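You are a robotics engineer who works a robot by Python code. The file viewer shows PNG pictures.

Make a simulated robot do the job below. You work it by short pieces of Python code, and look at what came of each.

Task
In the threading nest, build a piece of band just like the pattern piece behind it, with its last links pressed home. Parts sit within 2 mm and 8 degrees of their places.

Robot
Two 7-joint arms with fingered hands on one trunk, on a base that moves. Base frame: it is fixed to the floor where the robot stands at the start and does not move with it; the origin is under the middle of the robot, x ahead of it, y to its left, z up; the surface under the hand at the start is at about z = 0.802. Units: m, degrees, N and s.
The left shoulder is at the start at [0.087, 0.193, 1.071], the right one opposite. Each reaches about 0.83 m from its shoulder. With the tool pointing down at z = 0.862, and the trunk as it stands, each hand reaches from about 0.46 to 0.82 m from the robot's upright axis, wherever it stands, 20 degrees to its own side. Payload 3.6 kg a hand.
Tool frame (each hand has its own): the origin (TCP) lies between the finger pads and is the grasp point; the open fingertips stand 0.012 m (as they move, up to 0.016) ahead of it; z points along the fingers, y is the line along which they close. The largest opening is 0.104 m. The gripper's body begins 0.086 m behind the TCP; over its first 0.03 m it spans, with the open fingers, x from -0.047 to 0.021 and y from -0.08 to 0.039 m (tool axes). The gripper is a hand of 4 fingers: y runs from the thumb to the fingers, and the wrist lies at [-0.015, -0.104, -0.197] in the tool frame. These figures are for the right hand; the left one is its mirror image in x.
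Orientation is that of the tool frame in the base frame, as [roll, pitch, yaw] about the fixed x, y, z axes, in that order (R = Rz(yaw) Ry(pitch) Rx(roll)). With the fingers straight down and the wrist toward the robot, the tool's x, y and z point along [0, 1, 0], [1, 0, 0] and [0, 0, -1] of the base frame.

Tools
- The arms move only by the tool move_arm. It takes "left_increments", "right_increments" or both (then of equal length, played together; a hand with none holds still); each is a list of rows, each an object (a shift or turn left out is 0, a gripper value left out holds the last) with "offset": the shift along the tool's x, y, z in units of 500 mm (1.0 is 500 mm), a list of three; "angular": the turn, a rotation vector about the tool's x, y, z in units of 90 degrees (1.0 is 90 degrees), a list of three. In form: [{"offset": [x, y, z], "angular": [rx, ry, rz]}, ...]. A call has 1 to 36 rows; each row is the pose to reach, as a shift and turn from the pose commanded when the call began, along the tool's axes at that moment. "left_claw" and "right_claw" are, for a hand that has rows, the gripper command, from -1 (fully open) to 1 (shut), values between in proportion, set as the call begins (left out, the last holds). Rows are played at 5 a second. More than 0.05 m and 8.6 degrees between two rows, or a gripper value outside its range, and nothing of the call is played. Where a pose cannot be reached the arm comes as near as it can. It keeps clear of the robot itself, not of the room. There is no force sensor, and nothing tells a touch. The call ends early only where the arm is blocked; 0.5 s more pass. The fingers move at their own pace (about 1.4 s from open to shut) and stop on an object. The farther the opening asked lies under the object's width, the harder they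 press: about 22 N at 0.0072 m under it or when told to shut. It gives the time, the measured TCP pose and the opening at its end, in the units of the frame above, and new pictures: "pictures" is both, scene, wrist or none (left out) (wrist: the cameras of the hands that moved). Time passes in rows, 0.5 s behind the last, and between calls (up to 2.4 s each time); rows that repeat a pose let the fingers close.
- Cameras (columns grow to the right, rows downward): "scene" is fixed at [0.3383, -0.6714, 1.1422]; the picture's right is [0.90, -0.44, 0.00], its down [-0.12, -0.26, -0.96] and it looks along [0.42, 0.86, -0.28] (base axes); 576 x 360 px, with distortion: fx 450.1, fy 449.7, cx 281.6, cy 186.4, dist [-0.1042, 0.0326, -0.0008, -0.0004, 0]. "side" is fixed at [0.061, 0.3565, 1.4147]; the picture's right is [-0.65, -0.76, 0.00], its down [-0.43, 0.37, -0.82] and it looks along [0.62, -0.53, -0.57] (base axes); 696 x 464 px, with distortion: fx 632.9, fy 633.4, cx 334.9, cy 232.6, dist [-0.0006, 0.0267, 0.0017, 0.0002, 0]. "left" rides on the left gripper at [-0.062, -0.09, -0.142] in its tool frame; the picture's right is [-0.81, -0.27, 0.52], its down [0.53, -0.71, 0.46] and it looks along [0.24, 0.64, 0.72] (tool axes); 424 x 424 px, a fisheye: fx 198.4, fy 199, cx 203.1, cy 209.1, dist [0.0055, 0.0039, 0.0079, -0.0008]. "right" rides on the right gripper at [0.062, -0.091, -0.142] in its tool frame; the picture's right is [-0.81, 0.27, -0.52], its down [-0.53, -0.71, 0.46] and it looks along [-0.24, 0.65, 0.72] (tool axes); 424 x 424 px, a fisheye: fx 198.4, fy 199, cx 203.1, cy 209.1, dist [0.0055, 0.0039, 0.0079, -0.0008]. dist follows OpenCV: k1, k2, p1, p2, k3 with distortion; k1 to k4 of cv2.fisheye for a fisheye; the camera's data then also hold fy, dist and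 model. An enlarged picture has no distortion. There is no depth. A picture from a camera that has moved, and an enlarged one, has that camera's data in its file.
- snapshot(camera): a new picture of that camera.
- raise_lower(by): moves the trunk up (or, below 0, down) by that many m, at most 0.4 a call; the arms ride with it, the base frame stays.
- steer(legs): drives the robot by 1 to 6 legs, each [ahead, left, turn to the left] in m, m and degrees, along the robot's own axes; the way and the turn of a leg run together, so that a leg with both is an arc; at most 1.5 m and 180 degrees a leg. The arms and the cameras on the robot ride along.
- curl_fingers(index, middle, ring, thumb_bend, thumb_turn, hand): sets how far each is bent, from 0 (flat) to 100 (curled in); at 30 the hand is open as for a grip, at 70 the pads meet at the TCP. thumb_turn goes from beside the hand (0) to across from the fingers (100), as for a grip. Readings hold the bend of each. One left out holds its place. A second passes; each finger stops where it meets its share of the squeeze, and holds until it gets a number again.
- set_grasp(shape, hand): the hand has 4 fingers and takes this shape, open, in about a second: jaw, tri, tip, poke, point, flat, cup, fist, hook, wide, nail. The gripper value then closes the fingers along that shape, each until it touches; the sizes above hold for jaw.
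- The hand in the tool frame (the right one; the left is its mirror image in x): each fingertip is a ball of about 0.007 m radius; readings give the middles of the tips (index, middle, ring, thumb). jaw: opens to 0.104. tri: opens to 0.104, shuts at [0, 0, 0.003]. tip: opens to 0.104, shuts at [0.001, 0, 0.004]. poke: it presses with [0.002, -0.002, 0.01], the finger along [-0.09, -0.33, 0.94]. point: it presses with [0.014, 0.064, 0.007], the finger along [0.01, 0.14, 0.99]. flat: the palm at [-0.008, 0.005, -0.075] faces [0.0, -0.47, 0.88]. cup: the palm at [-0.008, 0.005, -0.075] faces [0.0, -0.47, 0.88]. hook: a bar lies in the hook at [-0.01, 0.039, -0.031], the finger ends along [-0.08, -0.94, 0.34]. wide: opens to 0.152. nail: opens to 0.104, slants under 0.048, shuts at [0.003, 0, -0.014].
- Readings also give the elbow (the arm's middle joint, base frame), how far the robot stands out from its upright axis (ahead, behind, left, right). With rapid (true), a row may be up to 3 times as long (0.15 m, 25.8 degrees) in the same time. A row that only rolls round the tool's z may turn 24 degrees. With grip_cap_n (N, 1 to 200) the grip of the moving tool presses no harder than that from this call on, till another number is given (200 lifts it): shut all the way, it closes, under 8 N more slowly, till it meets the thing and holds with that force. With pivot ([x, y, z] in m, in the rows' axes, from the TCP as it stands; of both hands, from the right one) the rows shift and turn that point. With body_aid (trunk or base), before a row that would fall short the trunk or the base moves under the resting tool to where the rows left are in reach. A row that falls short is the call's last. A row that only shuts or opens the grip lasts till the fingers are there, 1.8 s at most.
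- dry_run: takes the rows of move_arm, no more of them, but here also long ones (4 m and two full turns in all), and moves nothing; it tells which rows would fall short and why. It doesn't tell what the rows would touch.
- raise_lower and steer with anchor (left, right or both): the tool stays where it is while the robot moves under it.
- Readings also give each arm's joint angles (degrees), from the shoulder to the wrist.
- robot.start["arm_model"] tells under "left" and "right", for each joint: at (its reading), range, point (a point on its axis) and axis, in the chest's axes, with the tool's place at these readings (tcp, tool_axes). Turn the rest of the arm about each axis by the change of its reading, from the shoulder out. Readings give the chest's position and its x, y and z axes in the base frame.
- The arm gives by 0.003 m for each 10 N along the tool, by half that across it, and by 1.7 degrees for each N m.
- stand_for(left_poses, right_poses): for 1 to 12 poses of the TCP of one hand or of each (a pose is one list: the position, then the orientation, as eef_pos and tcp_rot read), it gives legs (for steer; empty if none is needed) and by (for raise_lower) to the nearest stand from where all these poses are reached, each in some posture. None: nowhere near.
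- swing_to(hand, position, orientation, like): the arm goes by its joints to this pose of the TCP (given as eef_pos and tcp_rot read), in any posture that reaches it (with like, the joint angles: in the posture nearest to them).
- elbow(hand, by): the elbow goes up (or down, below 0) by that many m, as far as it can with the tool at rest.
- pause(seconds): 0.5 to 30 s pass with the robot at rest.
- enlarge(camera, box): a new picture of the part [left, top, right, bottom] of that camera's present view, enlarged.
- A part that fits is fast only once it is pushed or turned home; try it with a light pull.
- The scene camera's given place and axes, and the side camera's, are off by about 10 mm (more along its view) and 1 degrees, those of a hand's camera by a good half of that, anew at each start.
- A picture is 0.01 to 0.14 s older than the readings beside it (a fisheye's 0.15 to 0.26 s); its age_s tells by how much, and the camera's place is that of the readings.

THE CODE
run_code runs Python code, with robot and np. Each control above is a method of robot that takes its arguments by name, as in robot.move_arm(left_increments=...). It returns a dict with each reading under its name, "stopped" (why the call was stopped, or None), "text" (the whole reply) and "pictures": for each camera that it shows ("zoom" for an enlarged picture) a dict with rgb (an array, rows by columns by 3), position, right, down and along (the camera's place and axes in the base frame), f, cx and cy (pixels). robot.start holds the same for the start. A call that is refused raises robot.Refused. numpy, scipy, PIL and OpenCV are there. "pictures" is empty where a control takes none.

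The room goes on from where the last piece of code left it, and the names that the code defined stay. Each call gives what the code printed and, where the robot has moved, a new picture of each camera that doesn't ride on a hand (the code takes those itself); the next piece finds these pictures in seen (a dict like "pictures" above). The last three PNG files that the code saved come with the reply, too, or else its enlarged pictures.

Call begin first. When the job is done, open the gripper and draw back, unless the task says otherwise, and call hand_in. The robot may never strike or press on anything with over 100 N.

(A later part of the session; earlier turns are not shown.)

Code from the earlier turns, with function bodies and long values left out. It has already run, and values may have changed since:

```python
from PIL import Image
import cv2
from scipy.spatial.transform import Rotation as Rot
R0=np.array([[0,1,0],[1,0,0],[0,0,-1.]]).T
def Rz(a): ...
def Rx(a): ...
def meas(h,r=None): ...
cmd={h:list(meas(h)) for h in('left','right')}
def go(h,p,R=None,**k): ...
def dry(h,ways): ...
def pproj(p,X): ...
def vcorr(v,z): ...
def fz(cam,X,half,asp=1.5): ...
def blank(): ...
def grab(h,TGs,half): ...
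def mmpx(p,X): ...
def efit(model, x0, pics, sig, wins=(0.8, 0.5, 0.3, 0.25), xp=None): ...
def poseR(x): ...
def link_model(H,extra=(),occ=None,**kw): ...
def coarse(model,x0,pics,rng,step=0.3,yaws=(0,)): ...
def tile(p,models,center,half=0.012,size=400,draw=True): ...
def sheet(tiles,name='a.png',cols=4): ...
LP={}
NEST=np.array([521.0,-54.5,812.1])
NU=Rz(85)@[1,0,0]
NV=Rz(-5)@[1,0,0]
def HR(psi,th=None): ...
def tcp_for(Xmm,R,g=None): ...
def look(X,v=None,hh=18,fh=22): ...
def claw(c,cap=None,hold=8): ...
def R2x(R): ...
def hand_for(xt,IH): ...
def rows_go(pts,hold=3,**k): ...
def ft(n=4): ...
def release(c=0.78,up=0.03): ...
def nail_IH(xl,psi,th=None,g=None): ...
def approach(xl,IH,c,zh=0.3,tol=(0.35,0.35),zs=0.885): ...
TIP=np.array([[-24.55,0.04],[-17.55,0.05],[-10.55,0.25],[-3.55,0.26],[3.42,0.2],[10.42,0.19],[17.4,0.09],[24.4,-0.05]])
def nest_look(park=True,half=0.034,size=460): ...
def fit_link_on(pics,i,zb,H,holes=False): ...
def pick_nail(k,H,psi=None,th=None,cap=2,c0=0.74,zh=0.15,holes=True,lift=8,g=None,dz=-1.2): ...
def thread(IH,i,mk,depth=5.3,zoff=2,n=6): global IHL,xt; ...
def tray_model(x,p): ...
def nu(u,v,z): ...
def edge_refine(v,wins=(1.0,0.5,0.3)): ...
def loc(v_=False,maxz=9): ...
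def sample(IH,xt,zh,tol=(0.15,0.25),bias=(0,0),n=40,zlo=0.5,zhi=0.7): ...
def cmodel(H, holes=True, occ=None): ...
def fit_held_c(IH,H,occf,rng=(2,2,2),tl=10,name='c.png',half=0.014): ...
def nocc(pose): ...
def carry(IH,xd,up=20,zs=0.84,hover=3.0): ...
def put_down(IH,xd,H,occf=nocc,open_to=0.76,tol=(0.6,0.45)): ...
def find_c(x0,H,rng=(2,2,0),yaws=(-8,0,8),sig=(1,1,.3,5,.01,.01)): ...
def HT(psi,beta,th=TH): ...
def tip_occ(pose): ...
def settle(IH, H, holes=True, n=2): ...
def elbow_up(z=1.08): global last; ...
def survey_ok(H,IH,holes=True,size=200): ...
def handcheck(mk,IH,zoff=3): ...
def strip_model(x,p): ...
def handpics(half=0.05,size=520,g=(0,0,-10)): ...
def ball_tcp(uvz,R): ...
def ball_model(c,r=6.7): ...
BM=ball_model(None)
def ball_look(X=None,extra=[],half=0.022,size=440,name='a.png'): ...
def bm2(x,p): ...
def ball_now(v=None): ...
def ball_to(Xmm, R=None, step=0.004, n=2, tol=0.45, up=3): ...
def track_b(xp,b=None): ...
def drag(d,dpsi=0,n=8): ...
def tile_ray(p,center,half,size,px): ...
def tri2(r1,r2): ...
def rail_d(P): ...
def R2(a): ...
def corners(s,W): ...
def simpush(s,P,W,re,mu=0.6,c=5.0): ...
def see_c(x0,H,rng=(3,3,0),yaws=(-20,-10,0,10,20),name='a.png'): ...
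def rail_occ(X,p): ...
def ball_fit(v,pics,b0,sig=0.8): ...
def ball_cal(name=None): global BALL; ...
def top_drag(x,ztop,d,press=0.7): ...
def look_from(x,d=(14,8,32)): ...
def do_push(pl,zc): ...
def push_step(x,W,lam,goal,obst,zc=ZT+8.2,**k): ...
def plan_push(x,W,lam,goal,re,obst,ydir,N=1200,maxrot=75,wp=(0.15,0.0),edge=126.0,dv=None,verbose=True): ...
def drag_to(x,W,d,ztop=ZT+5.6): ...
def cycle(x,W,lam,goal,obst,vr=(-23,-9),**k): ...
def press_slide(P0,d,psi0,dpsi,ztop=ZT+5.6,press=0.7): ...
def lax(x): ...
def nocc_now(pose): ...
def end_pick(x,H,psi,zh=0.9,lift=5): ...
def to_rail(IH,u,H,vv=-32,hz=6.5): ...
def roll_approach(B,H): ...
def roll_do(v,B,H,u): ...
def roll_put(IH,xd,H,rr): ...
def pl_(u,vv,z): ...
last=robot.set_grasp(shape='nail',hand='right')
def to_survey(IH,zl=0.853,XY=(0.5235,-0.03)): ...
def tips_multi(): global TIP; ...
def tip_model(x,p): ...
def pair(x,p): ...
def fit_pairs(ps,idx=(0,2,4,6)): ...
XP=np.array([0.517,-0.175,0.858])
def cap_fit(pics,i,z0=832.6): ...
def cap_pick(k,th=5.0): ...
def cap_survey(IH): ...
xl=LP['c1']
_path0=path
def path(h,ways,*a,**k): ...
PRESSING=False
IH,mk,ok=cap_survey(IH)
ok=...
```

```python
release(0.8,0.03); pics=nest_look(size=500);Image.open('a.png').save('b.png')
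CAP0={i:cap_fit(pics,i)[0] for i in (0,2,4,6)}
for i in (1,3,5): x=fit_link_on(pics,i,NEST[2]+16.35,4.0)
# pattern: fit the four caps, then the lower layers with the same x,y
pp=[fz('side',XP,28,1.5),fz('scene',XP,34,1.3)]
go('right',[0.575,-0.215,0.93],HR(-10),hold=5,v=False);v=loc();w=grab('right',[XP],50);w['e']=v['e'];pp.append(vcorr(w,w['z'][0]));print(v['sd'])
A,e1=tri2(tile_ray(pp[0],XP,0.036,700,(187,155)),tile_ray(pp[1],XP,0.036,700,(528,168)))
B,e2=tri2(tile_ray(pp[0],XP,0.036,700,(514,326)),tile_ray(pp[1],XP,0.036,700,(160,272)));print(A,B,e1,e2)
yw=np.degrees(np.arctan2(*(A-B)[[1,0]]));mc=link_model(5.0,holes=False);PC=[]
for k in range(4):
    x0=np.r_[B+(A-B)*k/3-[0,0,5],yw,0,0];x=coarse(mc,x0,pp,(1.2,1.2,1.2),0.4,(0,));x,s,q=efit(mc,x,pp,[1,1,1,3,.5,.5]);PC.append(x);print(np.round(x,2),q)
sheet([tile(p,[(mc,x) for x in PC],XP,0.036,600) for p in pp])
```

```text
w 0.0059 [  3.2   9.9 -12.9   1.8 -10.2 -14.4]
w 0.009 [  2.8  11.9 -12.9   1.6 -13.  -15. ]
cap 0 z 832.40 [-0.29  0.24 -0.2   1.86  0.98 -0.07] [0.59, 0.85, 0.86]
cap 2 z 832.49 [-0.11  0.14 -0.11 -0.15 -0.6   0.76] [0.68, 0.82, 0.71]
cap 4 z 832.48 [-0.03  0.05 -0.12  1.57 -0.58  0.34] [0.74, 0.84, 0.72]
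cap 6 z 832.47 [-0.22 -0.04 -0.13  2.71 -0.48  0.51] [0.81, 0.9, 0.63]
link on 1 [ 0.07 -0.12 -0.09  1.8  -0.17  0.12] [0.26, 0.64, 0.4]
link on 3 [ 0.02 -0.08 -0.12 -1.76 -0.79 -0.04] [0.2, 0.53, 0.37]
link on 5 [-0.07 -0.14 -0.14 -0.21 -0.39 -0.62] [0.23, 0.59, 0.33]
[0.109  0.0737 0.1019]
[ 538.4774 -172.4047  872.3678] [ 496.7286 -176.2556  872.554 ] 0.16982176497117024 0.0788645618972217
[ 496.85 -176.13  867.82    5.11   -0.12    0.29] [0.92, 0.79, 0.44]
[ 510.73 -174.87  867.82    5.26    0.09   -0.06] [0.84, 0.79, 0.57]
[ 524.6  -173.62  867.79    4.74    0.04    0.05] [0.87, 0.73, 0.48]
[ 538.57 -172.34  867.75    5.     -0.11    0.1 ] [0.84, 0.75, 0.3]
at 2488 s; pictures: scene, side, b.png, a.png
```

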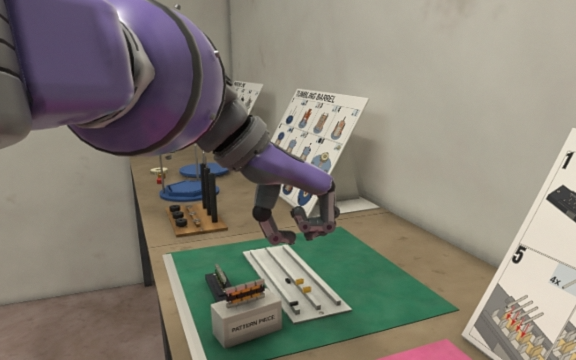

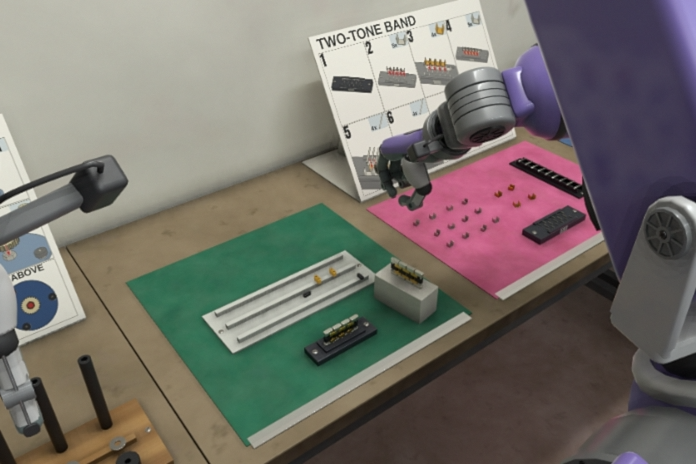

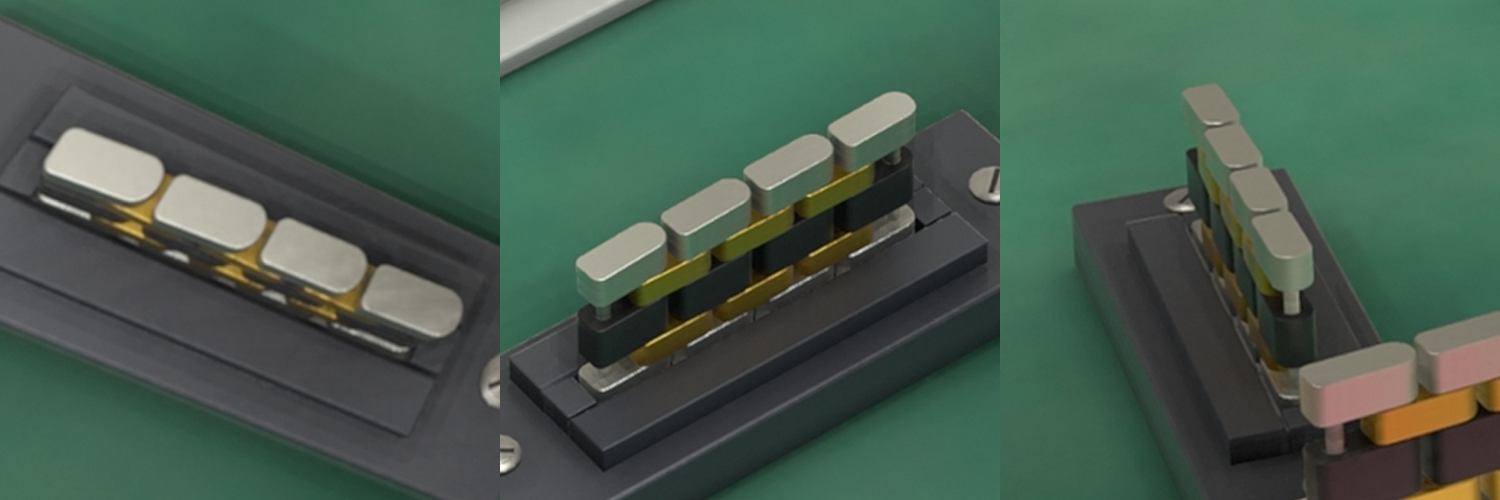

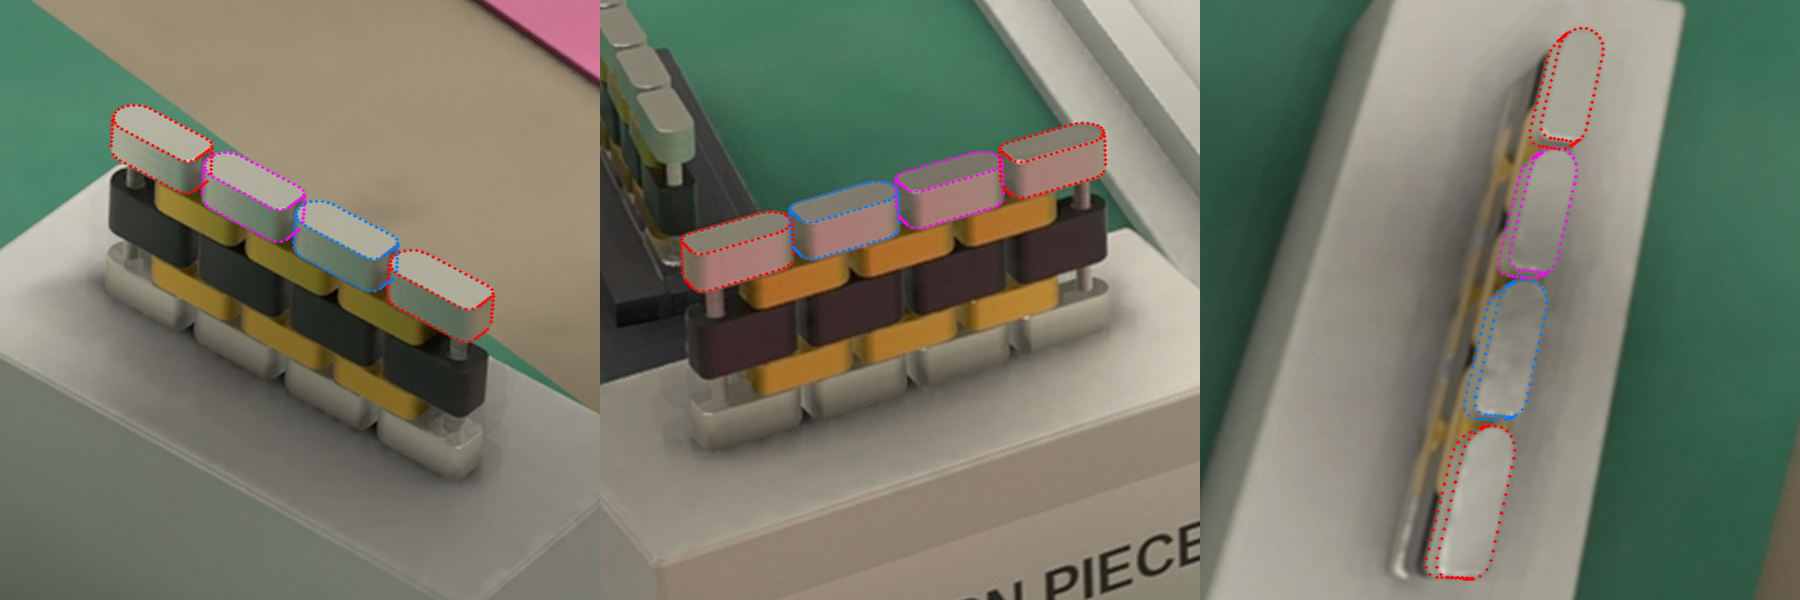

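```python
def side_model(H):
    def m(x,p):
        R=poseR(x);c=np.array(x[:3]);cam=R.T@(p['position']*1e3-c);s=np.sign(cam[1]);xs=np.linspace(-4.5,3.5,12)
        X=np.vstack([np.c_[xs,np.full(12,s*2.72),np.full(12,z)] for z in (0.08,H-0.08)])
        return (c+X@R.T)*1e-3,np.tile(R[:,0],(24,1)),np.ones(24)
    return m
tl=[]
for nm,dz,H,off in (('gold2',4,4,7),('black',11,7,0),('gold1',15,4,7),('base',20,5,0)):
    o=[]
    for x in PC[:(3 if off else 4)]:
        x0=np.r_[x[:3]+poseR(x)[:,0]*off-[0,0,dz],5,0,0];y,s,q=efit(side_model(H),x0,pp[:2],[.01,.01,.6,.01,.01,.01],wins=(.6,.4,.3,.25));o.append(round(x[2]-y[2],2))
    print(nm,o)
# same for mine (side camera sees the long face)
ps=[fz('side',np.r_[NEST[:2]*1e-3,0.826],30,1.5)]
for nm,dz,H,off in (('gold2',4,4,7),('black',11,7,0),('gold1',15,4,7)):
    o=[]
    for i in ((2,4,6) if off else (0,2,4,6)):
        x=CAP0[i];x0=np.r_[x[:3]+poseR([0,0,0,-95,0,0])[:,0]*off-[0,0,dz],-95,0,0];y,s,q=efit(side_model(H),x0,ps,[.01,.01,.6,.01,.01,.01],wins=(.6,.4,.3,.25));o.append(round(x[2]-y[2],2))
    print('mine',nm,o)
go('right',[0.57,-0.08,0.92],HR(10),hold=2,v=False)
last=robot.set_grasp(shape='poke',hand='right');print(ft(2));blank()
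```

```text
gold2 [np.float64(4.34), np.float64(4.38), np.float64(4.39)]
black [np.float64(11.48), np.float64(11.43), np.float64(11.45), np.float64(11.4)]
gold1 [np.float64(15.61), np.float64(15.64), np.float64(15.66)]
base [np.float64(20.88), np.float64(20.9), np.float64(20.93), np.float64(20.42)]
mine gold2 [np.float64(4.01), np.float64(4.37), np.float64(4.41)]
mine black [np.float64(11.37), np.float64(11.44), np.float64(11.37), np.float64(11.28)]
mine gold1 [np.float64(15.43), np.float64(15.16), np.float64(15.12)]
[[2.0, 5.2, 3.6], [11.0, 0.3, -39.4]]
at 2491 s; pictures: scene, side, a.png
```

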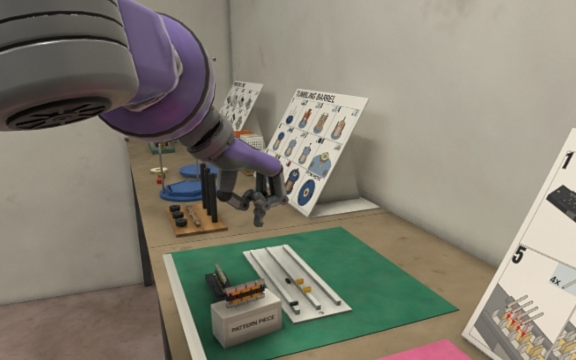

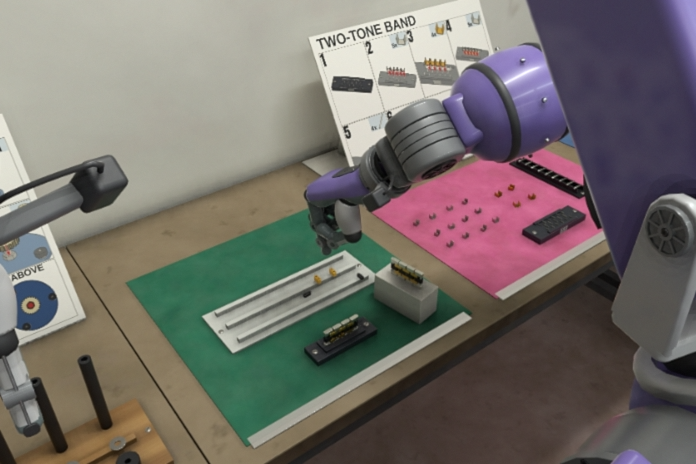

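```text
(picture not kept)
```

```python
last=robot.pause(seconds=1.0)
path('right',[(cmd['right'][0],None)],cap=200,hold=3,v=False);print(ft(2),last['right_shape'])
fa=np.array([-0.09,-0.33,0.94]);fa/=np.linalg.norm(fa)
rv=np.cross(fa,[0,0,1]);rv=rv/np.linalg.norm(rv)*np.arccos(fa[2]);RA=Rot.from_rotvec(rv).as_matrix()
RP=Rz(85)@R0@RA;print(RP@fa,R2x(RP))
BALL=np.array([1.7,0.0,3.8])
top=lambda i: CAP0[i][:3]+[0,0,5]
ways=[([0.55,-0.06,0.91],HR(50,10)),(tcp_for(top(2)+[0,0,45],RP,BALL),RP),(tcp_for(top(2)+[0,0,14],RP,BALL),RP,0.01)]
t=dry('right',ways+[(tcp_for(top(0)+[0,0,-4],RP,BALL),RP),(tcp_for(top(6)+[0,0,-4],RP,BALL),RP)]);print(t[:200])
if t.startswith('every'):
    path('right',ways,hold=5,v=False);elbow_up();ball_cal('b.png')
    v,b=ball_now();print(np.round(b-top(2),2),v['sd'],ft(2));X=(top(2)+[0,0,5])*1e-3
    v,pics=look(X,v,hh=45,fh=40);sheet([tile(p,[(BM,b)],X,0.035,500) for p in pics])
```

```text
[[1.8, 1.2, 2.1], [6.4, -3.2, -40.8]] poke
[-0.  0. -1.] [175.8804  -5.1621 160.6557]
every row is in reach
right fingertips at the last pose, as now bent (base frame): [[0.523, -0.033, 0.834], [0.536, -0.055, 0.878], [0.552, -0.062, 0.883], [0.521, -0.051, 0.875]]
elbow [0.3206, -0.4039, 1.0735] None
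ball cal [1.89 0.7  3.6 ] [0.56, 0.94] True
[ 0.33 -0.89 13.99] [0.0434 0.0814 0.0948] [[1.8, 1.2, 2.1], [6.4, -3.2, -40.8]]
at 2498 s; pictures: scene, side, b.png, a.png
```

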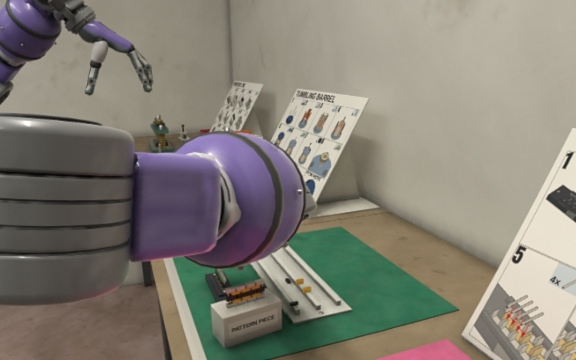

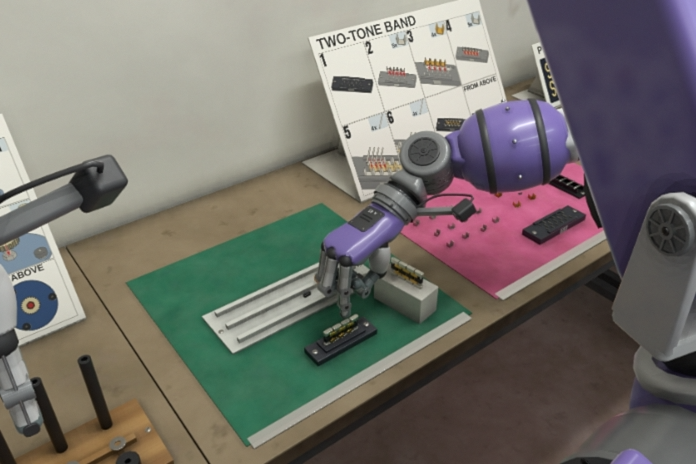

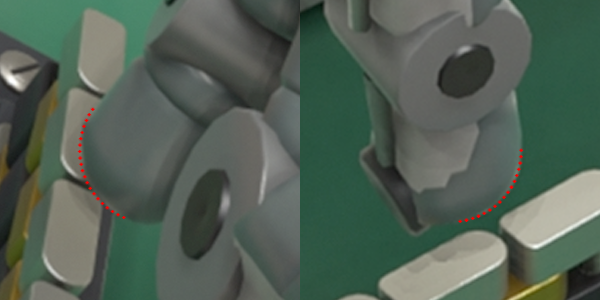

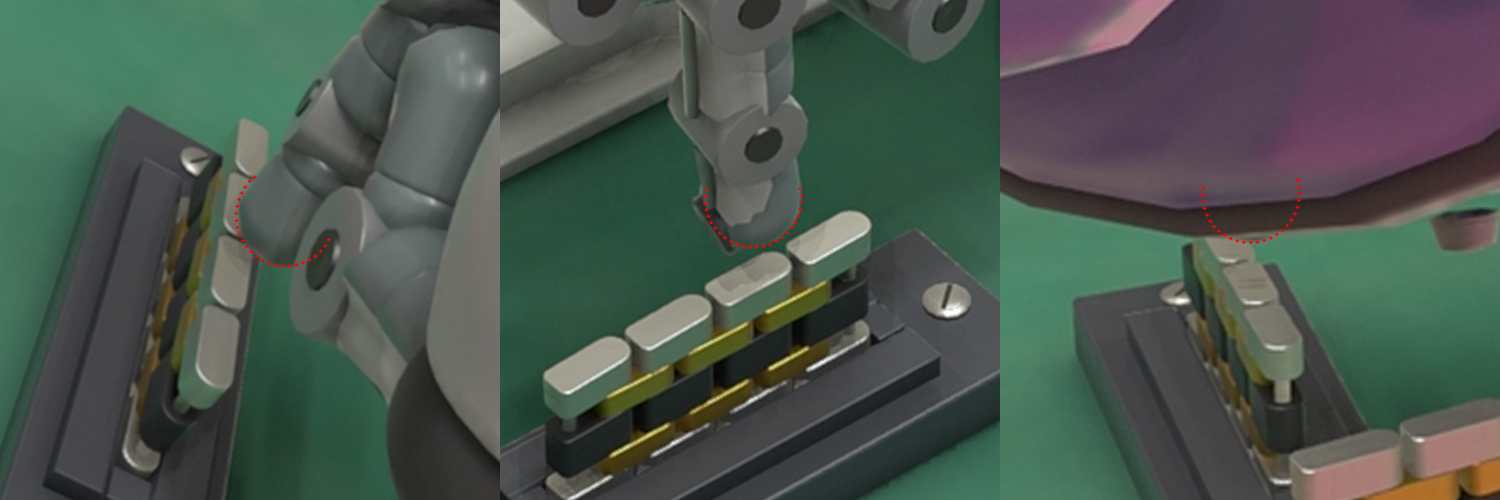

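```python
cdir=RP@(np.array([0.15,0.15,0.3])*fa);kz=-cdir[2];cdir=cdir/kz;print(cdir,kz)
def press_start(i,du=0.0):
    global PS
    v,b=ball_to(top(i)+NU*du+[0,0,6.6+1.5],RP,step=0.005,n=5,tol=0.35)
    c=cmd['right'][0].copy();gap=b[2]-6.6-top(i)[2]
    PS=dict(i=i,c0=c-[0,0,gap*1e-3],m0=meas('right')[0]-c,p0=v['p']-c,R0=v['R'],B0=BALL.copy())
def press_to(d,hold=5,pic=True):
    global PRESSING
    PRESSING=True
    r=go('right',PS['c0']+cdir*d*1e-3,step=0.0012,hold=hold,v=False);c=cmd['right'][0]
    v=loc();dm=(meas('right')[0]-c-PS['m0'])*1e3;dt=(v['p']-c-PS['p0'])*1e3;b0=v['p']*1e3+v['R']@PS['B0']
    X=(top(PS['i'])+[0,0,-2])*1e-3;v,pics=look(X,v,hh=36,fh=30)
    bb=b0.copy();bb[2]=max(b0[2],top(PS['i'])[2]+6.5);x,q,m=ball_fit(v,pics[:2],bb,1.2)
    print('depth %.1f'%d,'give read',np.round(dm,1),'seen',np.round(dt,1),'~%.0f N'%(dt[2]/kz),'rot',np.round(np.degrees(Rot.from_matrix(v['R']@PS['R0'].T).as_rotvec()),1),'ball u,v,z',np.round([(x-top(PS['i']))@NU,(x-top(PS['i']))@NV,x[2]-top(PS['i'])[2]],1),q,ft(2)[0],r['stopped'])
    mc=link_model(5.0,holes=False)
    return [tile(p,[(mc,CAP0[k]) for k in CAP0],X,0.03,400) for p in pics[:2]],dt,x
press_start(2);T=[]
for d in (1.2,2.7,4.2):
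    t,dt,xb=press_to(d);T+=t
    if abs((xb-top(2))@NV)>1.3 or last['stopped']: break
sheet(T[0::2]+T[1::2],cols=len(T)//2)
```

```text
[-0.0304  0.1679 -1.    ] 0.28246052368578844
ball at [  -7.12 -113.98  845.83] err [0.33 0.06 0.24]
depth 1.2 give read [ 0.2 -1.   3. ] seen [0.2 0.4 1.2] ~4 N rot [ 0.1 -0.1 -0. ] ball u,v,z [-0.   0.5  6.7] [0.56, 0.76] [2.9, -0.1, 1.7] None
depth 2.7 give read [-1.3 -2.1  1.8] seen [-0.1 -0.6  1.2] ~4 N rot [-0.   0.  -0.1] ball u,v,z [-0.8 -1.4  8.8] [0.43, 0.25] [3.8, -9.6, -1.0] None
at 2513 s; pictures: scene, side, a.png
```

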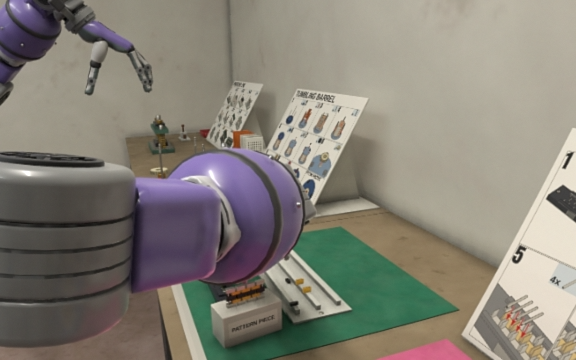

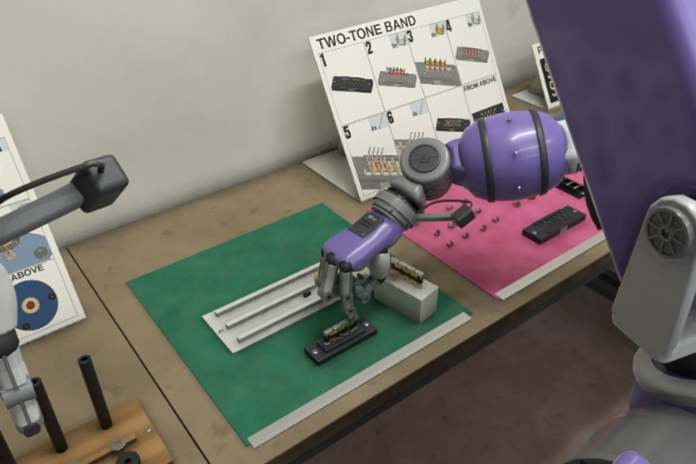

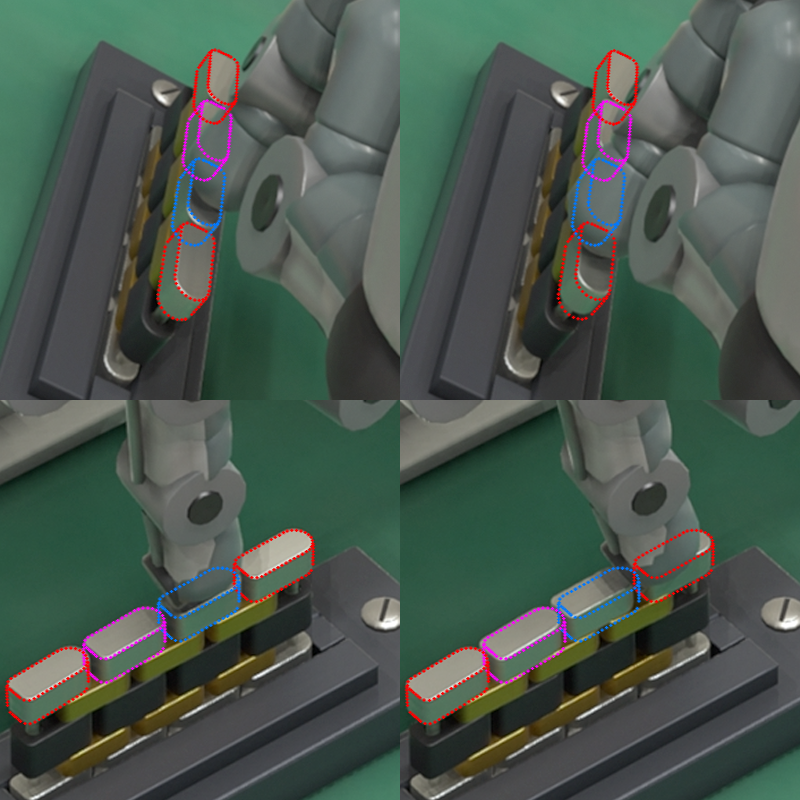

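```python
print(last['right_bend'],last['right_gripper_width'])
c=cmd['right'][0].copy()
for dz in (1.5,3,5,10):
    go('right',c+[0,0,dz*1e-3],step=0.0015,hold=3,v=False);print(dz,ft(2)[0],last['right_bend'])
PRESSING=False
go('right',c+[0,0,0.03],step=0.005,hold=4,v=False)
X=np.r_[NEST[:2]*1e-3,0.828];v,pics=look(X,None,hh=40,fh=28)
for i in (0,2,4,6): cap_fit(pics[:2],i)
sheet([tile(p,[],X,0.034,500) for p in pics[:2]])
```

```text
[74.0, 93.0, 95.0, 100.0, 100.0] 0.0
1.5 [3.6, -8.6, -2.1] [74.0, 93.0, 95.0, 100.0, 100.0]
3 [4.1, -6.9, -0.2] [74.0, 93.0, 95.0, 100.0, 100.0]
5 [2.3, 0.2, 3.3] [71.0, 93.0, 95.0, 100.0, 100.0]
10 [1.3, -1.2, 2.7] [71.0, 93.0, 95.0, 100.0, 100.0]
cap 0 z 832.84 [0.02 0.11 0.24 0.17 0.16 0.31] [0.83, 0.74]
cap 2 z 832.80 [ 0.13  0.05  0.2  -0.22 -0.26  0.55] [0.67, 0.67]
cap 4 z 832.48 [ 0.11  0.07 -0.12  1.72 -0.24  0.37] [0.66, 0.8]
cap 6 z 832.37 [-0.17 -0.11 -0.23  2.15 -0.1  -0.19] [0.63, 0.7]
at 2520 s; pictures: scene, side, a.png
```

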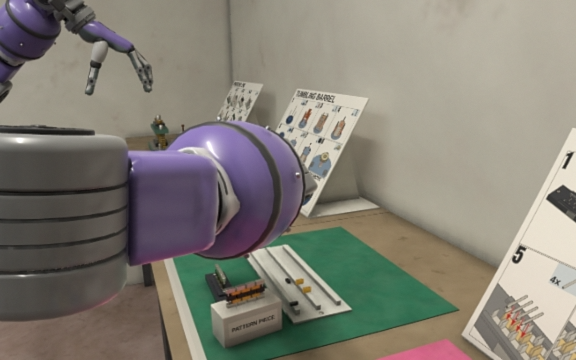

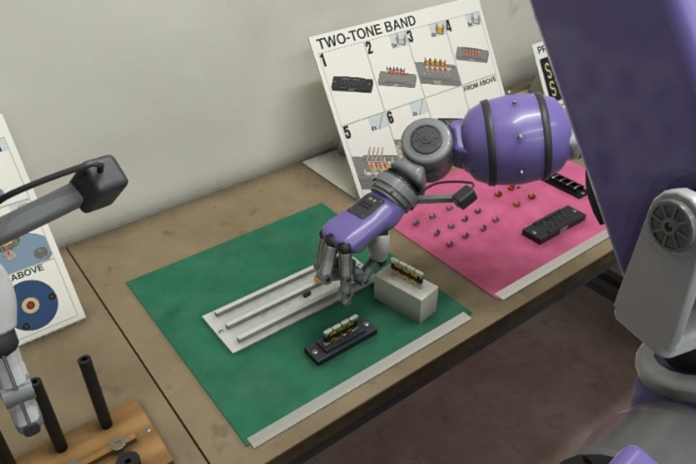

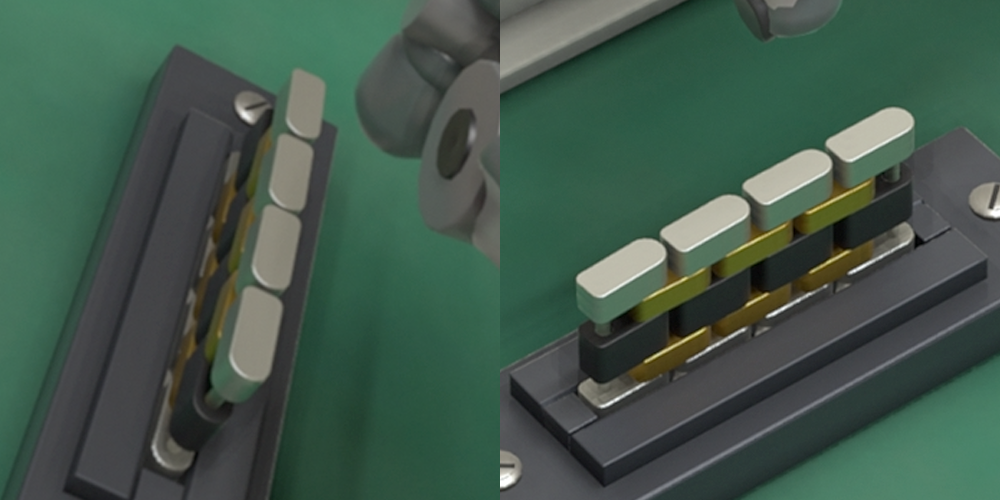

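```python
RP=Rz(85)@R0@Rx(-7)@RA
cdir=RP@(np.array([0.15,0.15,0.3])*(RP.T@[0,0,-1.]));kz=-cdir[2];cdir=cdir/kz;print(cdir,RP@fa)
def press_cap(i,ds,du=0.0):
    global PRESSING
    go('right',tcp_for(top(i)+[0,0,18],RP,BALL),RP,step=0.01,hold=5,v=False);ball_cal()
    press_start(i,du);T=[]
    for d in ds:
        t,dt,xb=press_to(d);T+=t
        f=last['right_fingertips'][0]
        if abs(f[1]*1e3-0.3)>4.5 or abs(f[0]*1e3-2)>2.6 or last['stopped']: break
    sheet(T[0::2]+T[1::2],cols=len(T)//2,name='b.png')
    go('right',PS['c0']+[0,0,0.003],step=0.0012,hold=2,v=False);PRESSING=False
    go('right',cmd['right'][0]+[0,0,0.028],step=0.005,hold=4,v=False)
    X=np.r_[NEST[:2]*1e-3,0.828];v,pics=look(X,None,hh=40,fh=28)
    o=[cap_fit(pics[:2],k)[0] for k in (0,2,4,6)]
    sheet([tile(p,[],X,0.034,500) for p in pics[:2]]);return o
o=press_cap(4,(1.2,2.4),du=0.5)
```

```text
[-0.0254  0.2226 -1.    ] [ 0.0106  0.1214 -0.9925]
ball cal [ 2.01 -0.79  3.18] [0.81, 0.76] True
ball at [   7.62 -114.7   845.69] err [-0.12  0.26  0.1 ]
depth 1.2 give read [-1.  -0.1  1.4] seen [-0.  -0.4  0.4] ~1 N rot [ 0. -0. -0.] ball u,v,z [ 0.3 -0.1  5.9] [0.67, 0.68] [2.2, 0.6, 2.6] None
depth 2.4 give read [-0.2 -0.3  2.2] seen [ 0.2 -0.3  0.6] ~2 N rot [-0. -0. -0.] ball u,v,z [ 0.2 -0.3  6.9] [0.3, 0.65] [2.3, -1.2, 2.6] None
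cap 0 z 832.89 [0.46 0.15 0.29 0.6  0.43 0.33] [0.83, 0.72]
cap 2 z 832.87 [ 0.56 -0.06  0.27  0.14  0.45  0.36] [0.62, 0.7]
cap 4 z 832.49 [ 0.19  0.29 -0.11  0.77 -0.02  1.55] [0.55, 0.82]
cap 6 z 832.43 [-0.12  0.08 -0.17 -0.91  0.01  0.42] [0.62, 0.73]
at 2540 s; pictures: scene, side, b.png, a.png
```

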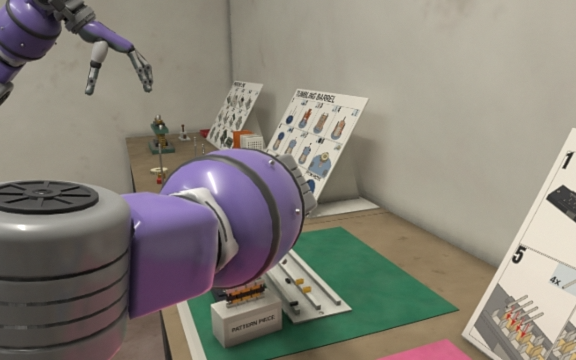

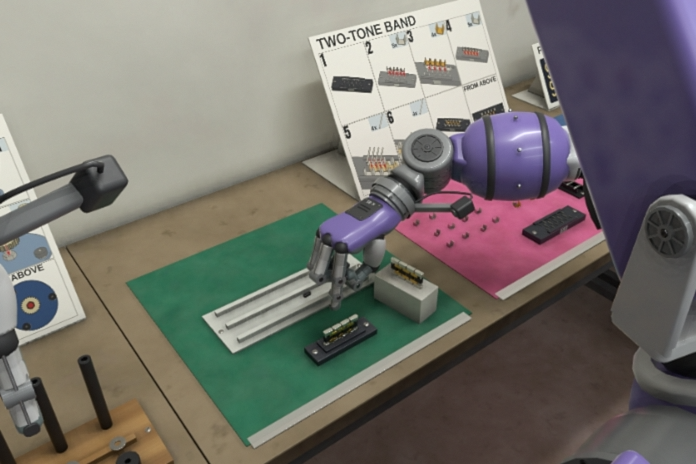

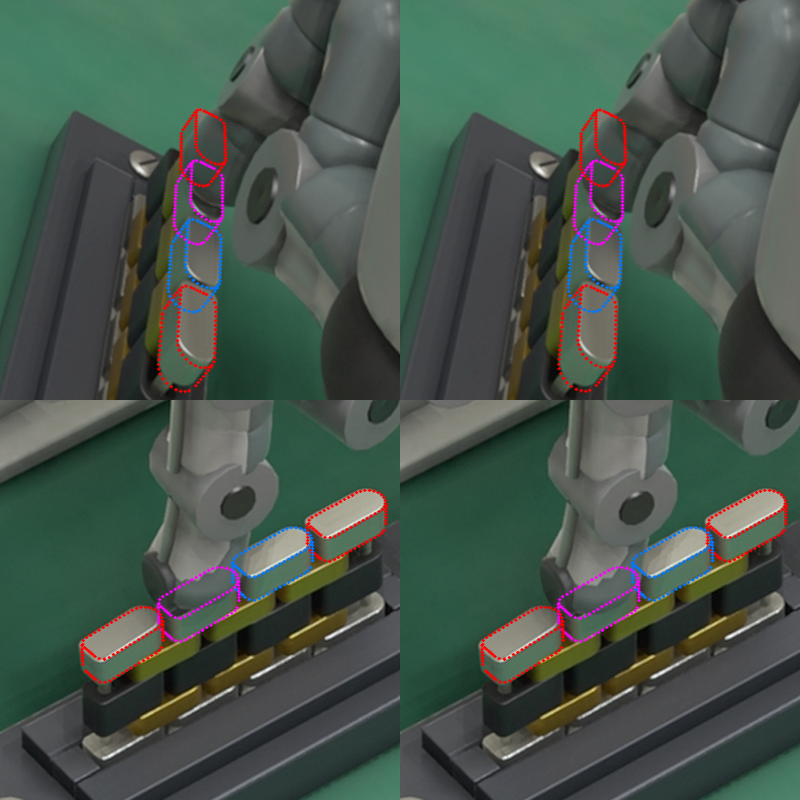

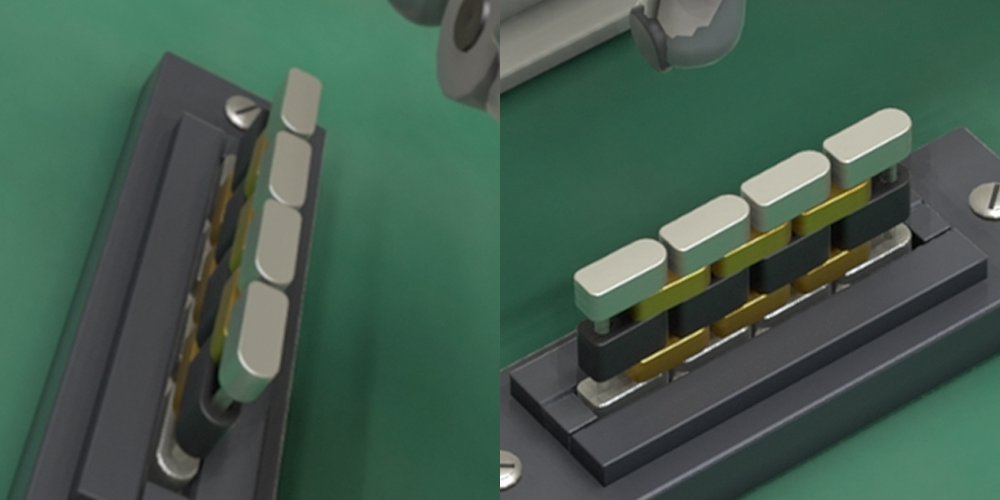

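```python
for i,x in zip((0,2,4,6),o): CAP0[i]=x
o=press_cap(4,(2.4,3.9,5.4,6.9),du=0.0)
```

```text
ball cal [1.77 0.4  3.43] [1.0, 1.0] True
ball at [   6.71 -113.98  845.73] err [ 0.31 -0.41  0.14]
depth 2.4 give read [ 1.7 -2.   0.9] seen [0.5 0.2 1.4] ~5 N rot [ 0.1 -0.1 -0. ] ball u,v,z [0.7 1.  5.5] [0.78, 0.59] [2.1, 1.3, 3.2] None
depth 3.9 give read [ 1.8 -0.8  3.2] seen [ 0.9  4.8 -2.1] ~-8 N rot [ 0.1 -0.5 -0.1] ball u,v,z [4.5 0.4 6.9] [0.14, 0.6] [2.5, -1.4, 1.5] None
depth 5.4 give read [ 0.6 -0.6  5.8] seen [0.2 5.4 0.2] ~1 N rot [ 0.1 -0.6 -0.1] ball u,v,z [5.6 1.2 6.8] [0.11, 0.41] [3.1, -6.2, -0.4] None
cap 0 z 832.90 [-0.23  0.09  0.3   0.5   0.26  0.39] [0.75, 0.58]
cap 2 z 832.88 [-0.39 -0.1   0.28  0.28  0.21  0.6 ] [0.6, 0.65]
cap 4 z 832.86 [-0.43 -0.    0.26  0.41  0.06 -0.14] [0.58, 0.58]
cap 6 z 832.42 [-0.72 -0.09 -0.18  2.1  -1.02  0.17] [0.52, 0.7]
at 2571 s; pictures: scene, side, b.png, a.png
```

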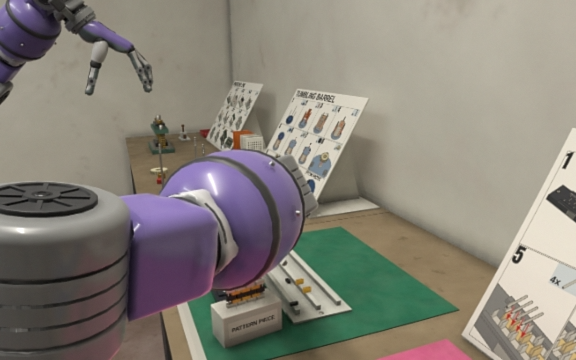

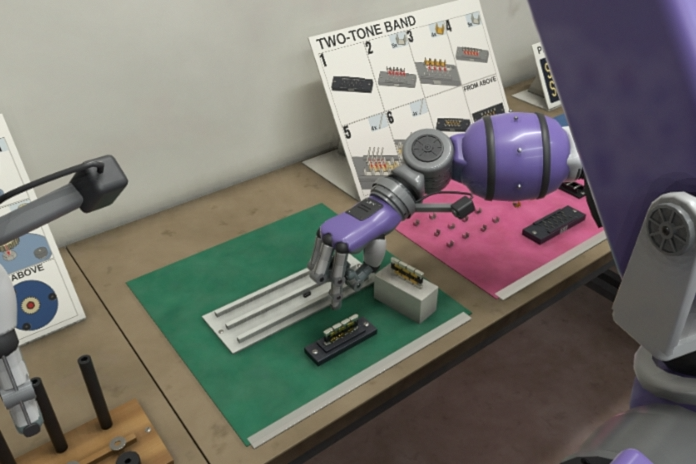

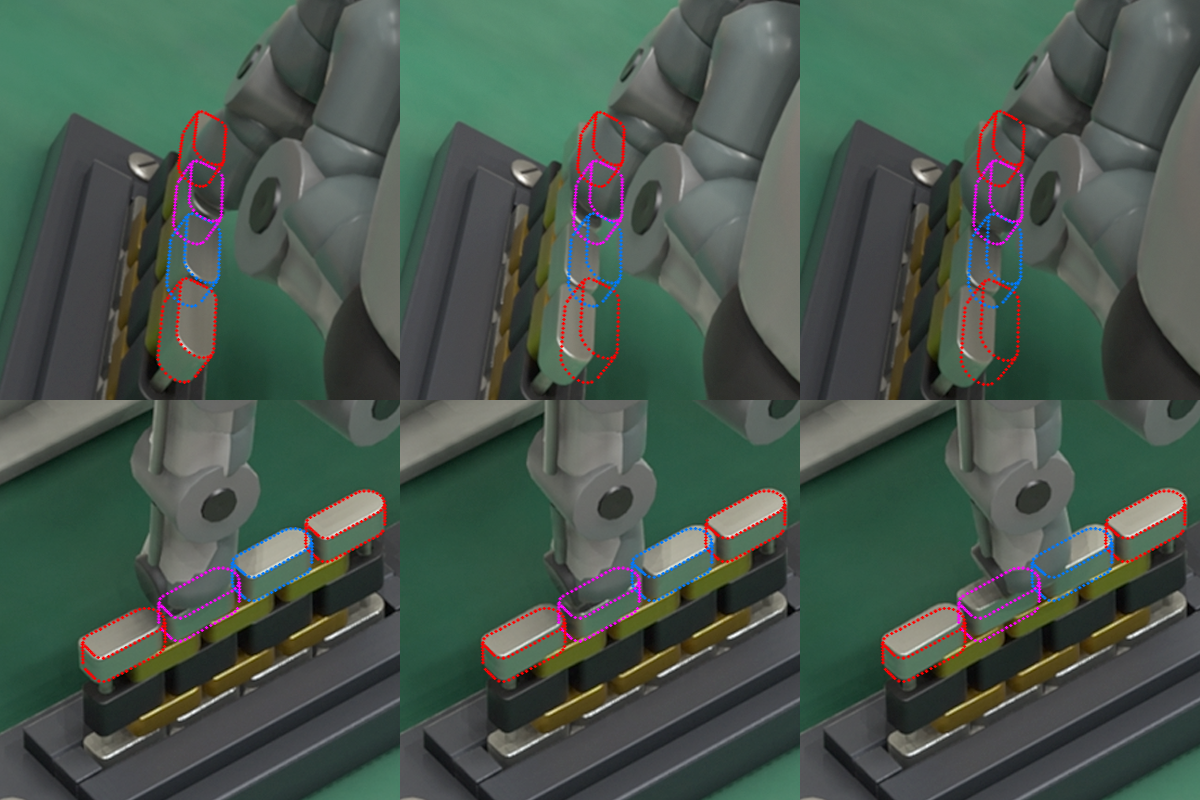

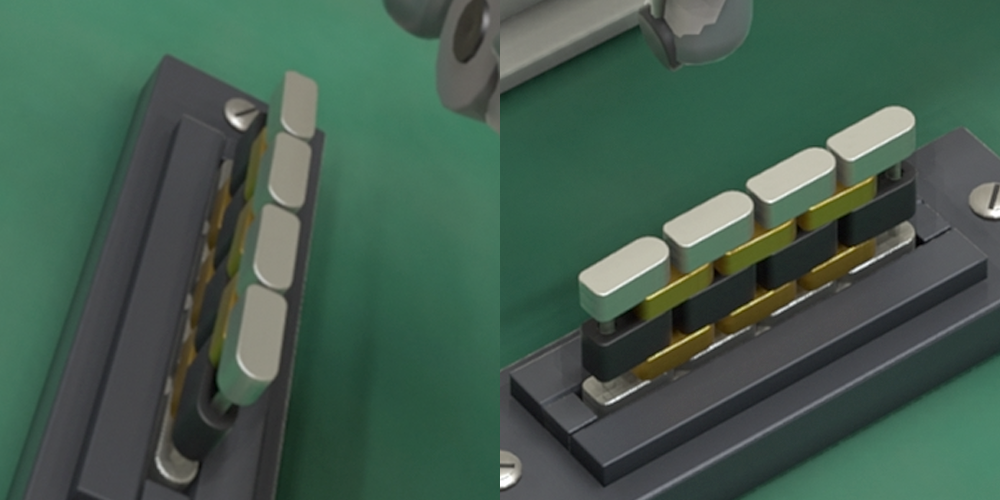

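```python
for i,x in zip((0,2,4,6),o): CAP0[i]=x
o=press_cap(6,(2.4,3.9,5.2),du=0.0)
```

```text
ball cal [1.73 0.09 3.24] [0.95, 1.0] True
ball at [  20.4  -114.71  845.29] err [-0.11 -0.08 -0.23]
depth 2.4 give read [-1.9  0.7  1.9] seen [0.1 0.6 1.3] ~5 N rot [ 0.  0. -0.] ball u,v,z [ 2.5 -0.4  6. ] [0.21, 0.67] [3.0, 0.4, 3.1] None
depth 3.9 give read [-1.7  0.3  3.1] seen [0.2 0.5 2.3] ~9 N rot [ 0.  -0.1 -0.1] ball u,v,z [-0.1 -0.4  7. ] [0.36, 0.33] [2.2, -0.4, 2.8] None
depth 5.2 give read [-1.9  0.3  4.3] seen [-0.   3.7 -1.2] ~-5 N rot [ 0.1 -0.4 -0.1] ball u,v,z [ 3.7 -1.1  6.5] [0.15, 0.67] [2.2, -0.4, 2.8] None
cap 0 z 832.87 [0.05 0.18 0.27 0.72 0.25 0.8 ] [0.67, 0.69]
cap 2 z 832.87 [-0.07 -0.08  0.27 -0.12 -0.15  0.94] [0.56, 0.66]
cap 4 z 832.84 [-0.38  0.    0.24  0.93  0.34 -0.27] [0.64, 0.52]
cap 6 z 832.76 [-0.45 -0.14  0.16  1.35  0.8   0.07] [0.61, 0.71]
at 2588 s; pictures: scene, side, b.png, a.png
```

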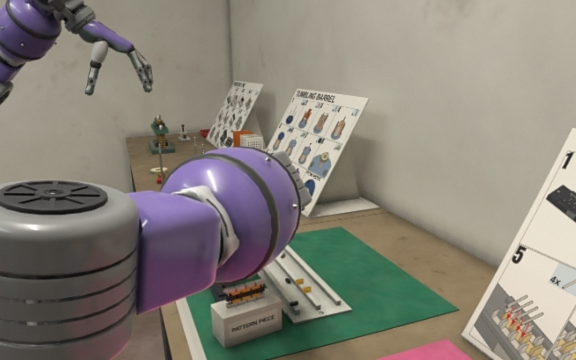

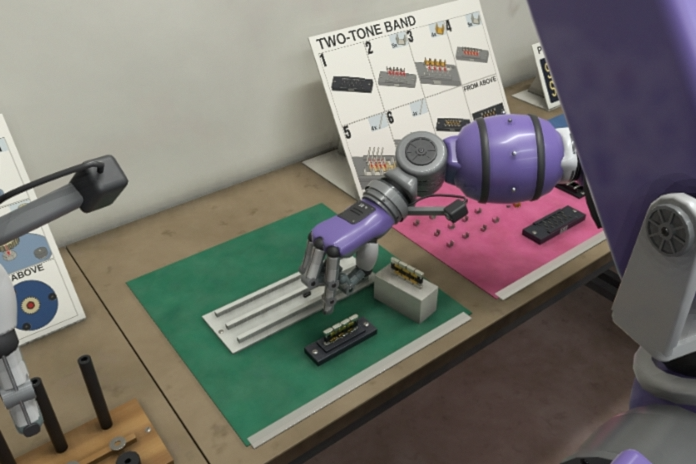

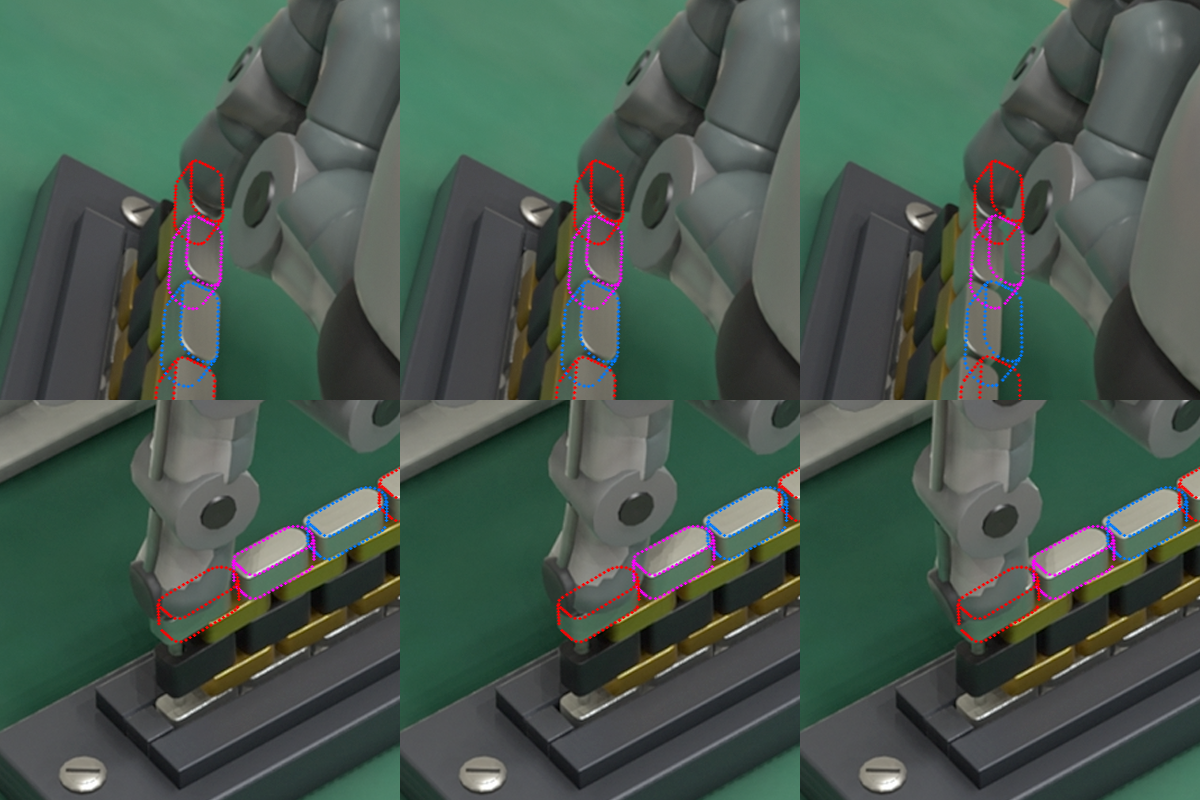

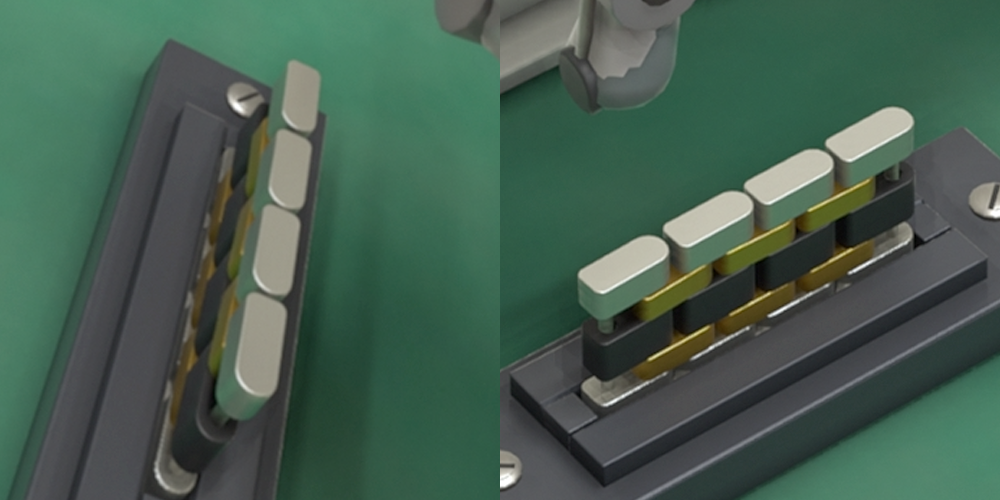

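```python
for i,x in zip((0,2,4,6),o): CAP0[i]=x
go('right',[0.55,-0.06,0.91],HR(30),hold=1,v=False)
last=robot.set_grasp(shape='nail',hand='right');claw(0.68,2,4)
def pull_test(i,lift=3.0):
    xl=np.r_[CAP0[i][:3],-95,0,0];IH=nail_IH(xl,-7,4.0,np.array([2.6,-1.0,-5.45]))
    claw(0.68,2,2)
    v=approach(xl,IH,0.76,zh=0.5,tol=(0.6,0.4),zs=0.86)
    if v is None: return None
    X=(xl[:3]+[0,0,-8])*1e-3;claw(0.84,2,4);claw(1.0,2,12)
    a=fz('side',X,16,1.3)
    c=cmd['right'][0].copy();rows_go([c+[0,0,lift/2e3]]*3+[c+[0,0,lift*1e-3]],hold=6)
    b=fz('side',X,16,1.3)
    o=[]
    for nm,z,H in (('cap',xl[2],5),('black',NEST[2]+9.35,7)):
        pass
    rows_go([c+[0,0,lift/2e3]]*3+[c+[0,0,0.0002]],hold=5)
    release(0.76,0.025)
    d=fz('side',X,16,1.3)
    T=[]
    for p in (a,b,d):
        im=tile(p,[],X,0.017,450)
        # reference line: top edge of the pin link at rest
        E=np.array([xl[:3]*[1,1,0]+NU*s-NV*2.8+[0,0,NEST[2]+5.1] for s in np.linspace(-5,5,9)])*1e-3
        c0=pproj(p,X)[0];k=450/(2*17/mmpx(p,X))
        for q in (pproj(p,E)-c0)*k+225: cv2.circle(im,(int(q[0]),int(q[1])),1,(255,0,0),-1)
        T.append(im)
    return T
T=pull_test(0)
if T: sheet(T,cols=3)
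```

```text
w 0.0181 [  3.4  15.4 -13.8   3.1 -16.7 -15.2]
w 0.0181 [  3.4  15.4 -13.8   3.1 -16.7 -15.2]
  hover after 3 tries: 0.29,0.25,-0.2 sd 0.13
w 0.0094 [  3.4  10.6 -14.7   2.8 -12.1 -14.7]
w 0.0023 [  3.6   6.  -13.6   2.5 -10.6 -15.9]
w 0.0058 [  4.2  10.4 -13.8   2.5 -10.2 -14.8]
w 0.0129 [  3.   14.  -14.7   2.8 -13.7 -16.1]
at 2618 s; pictures: scene, side, a.png
```

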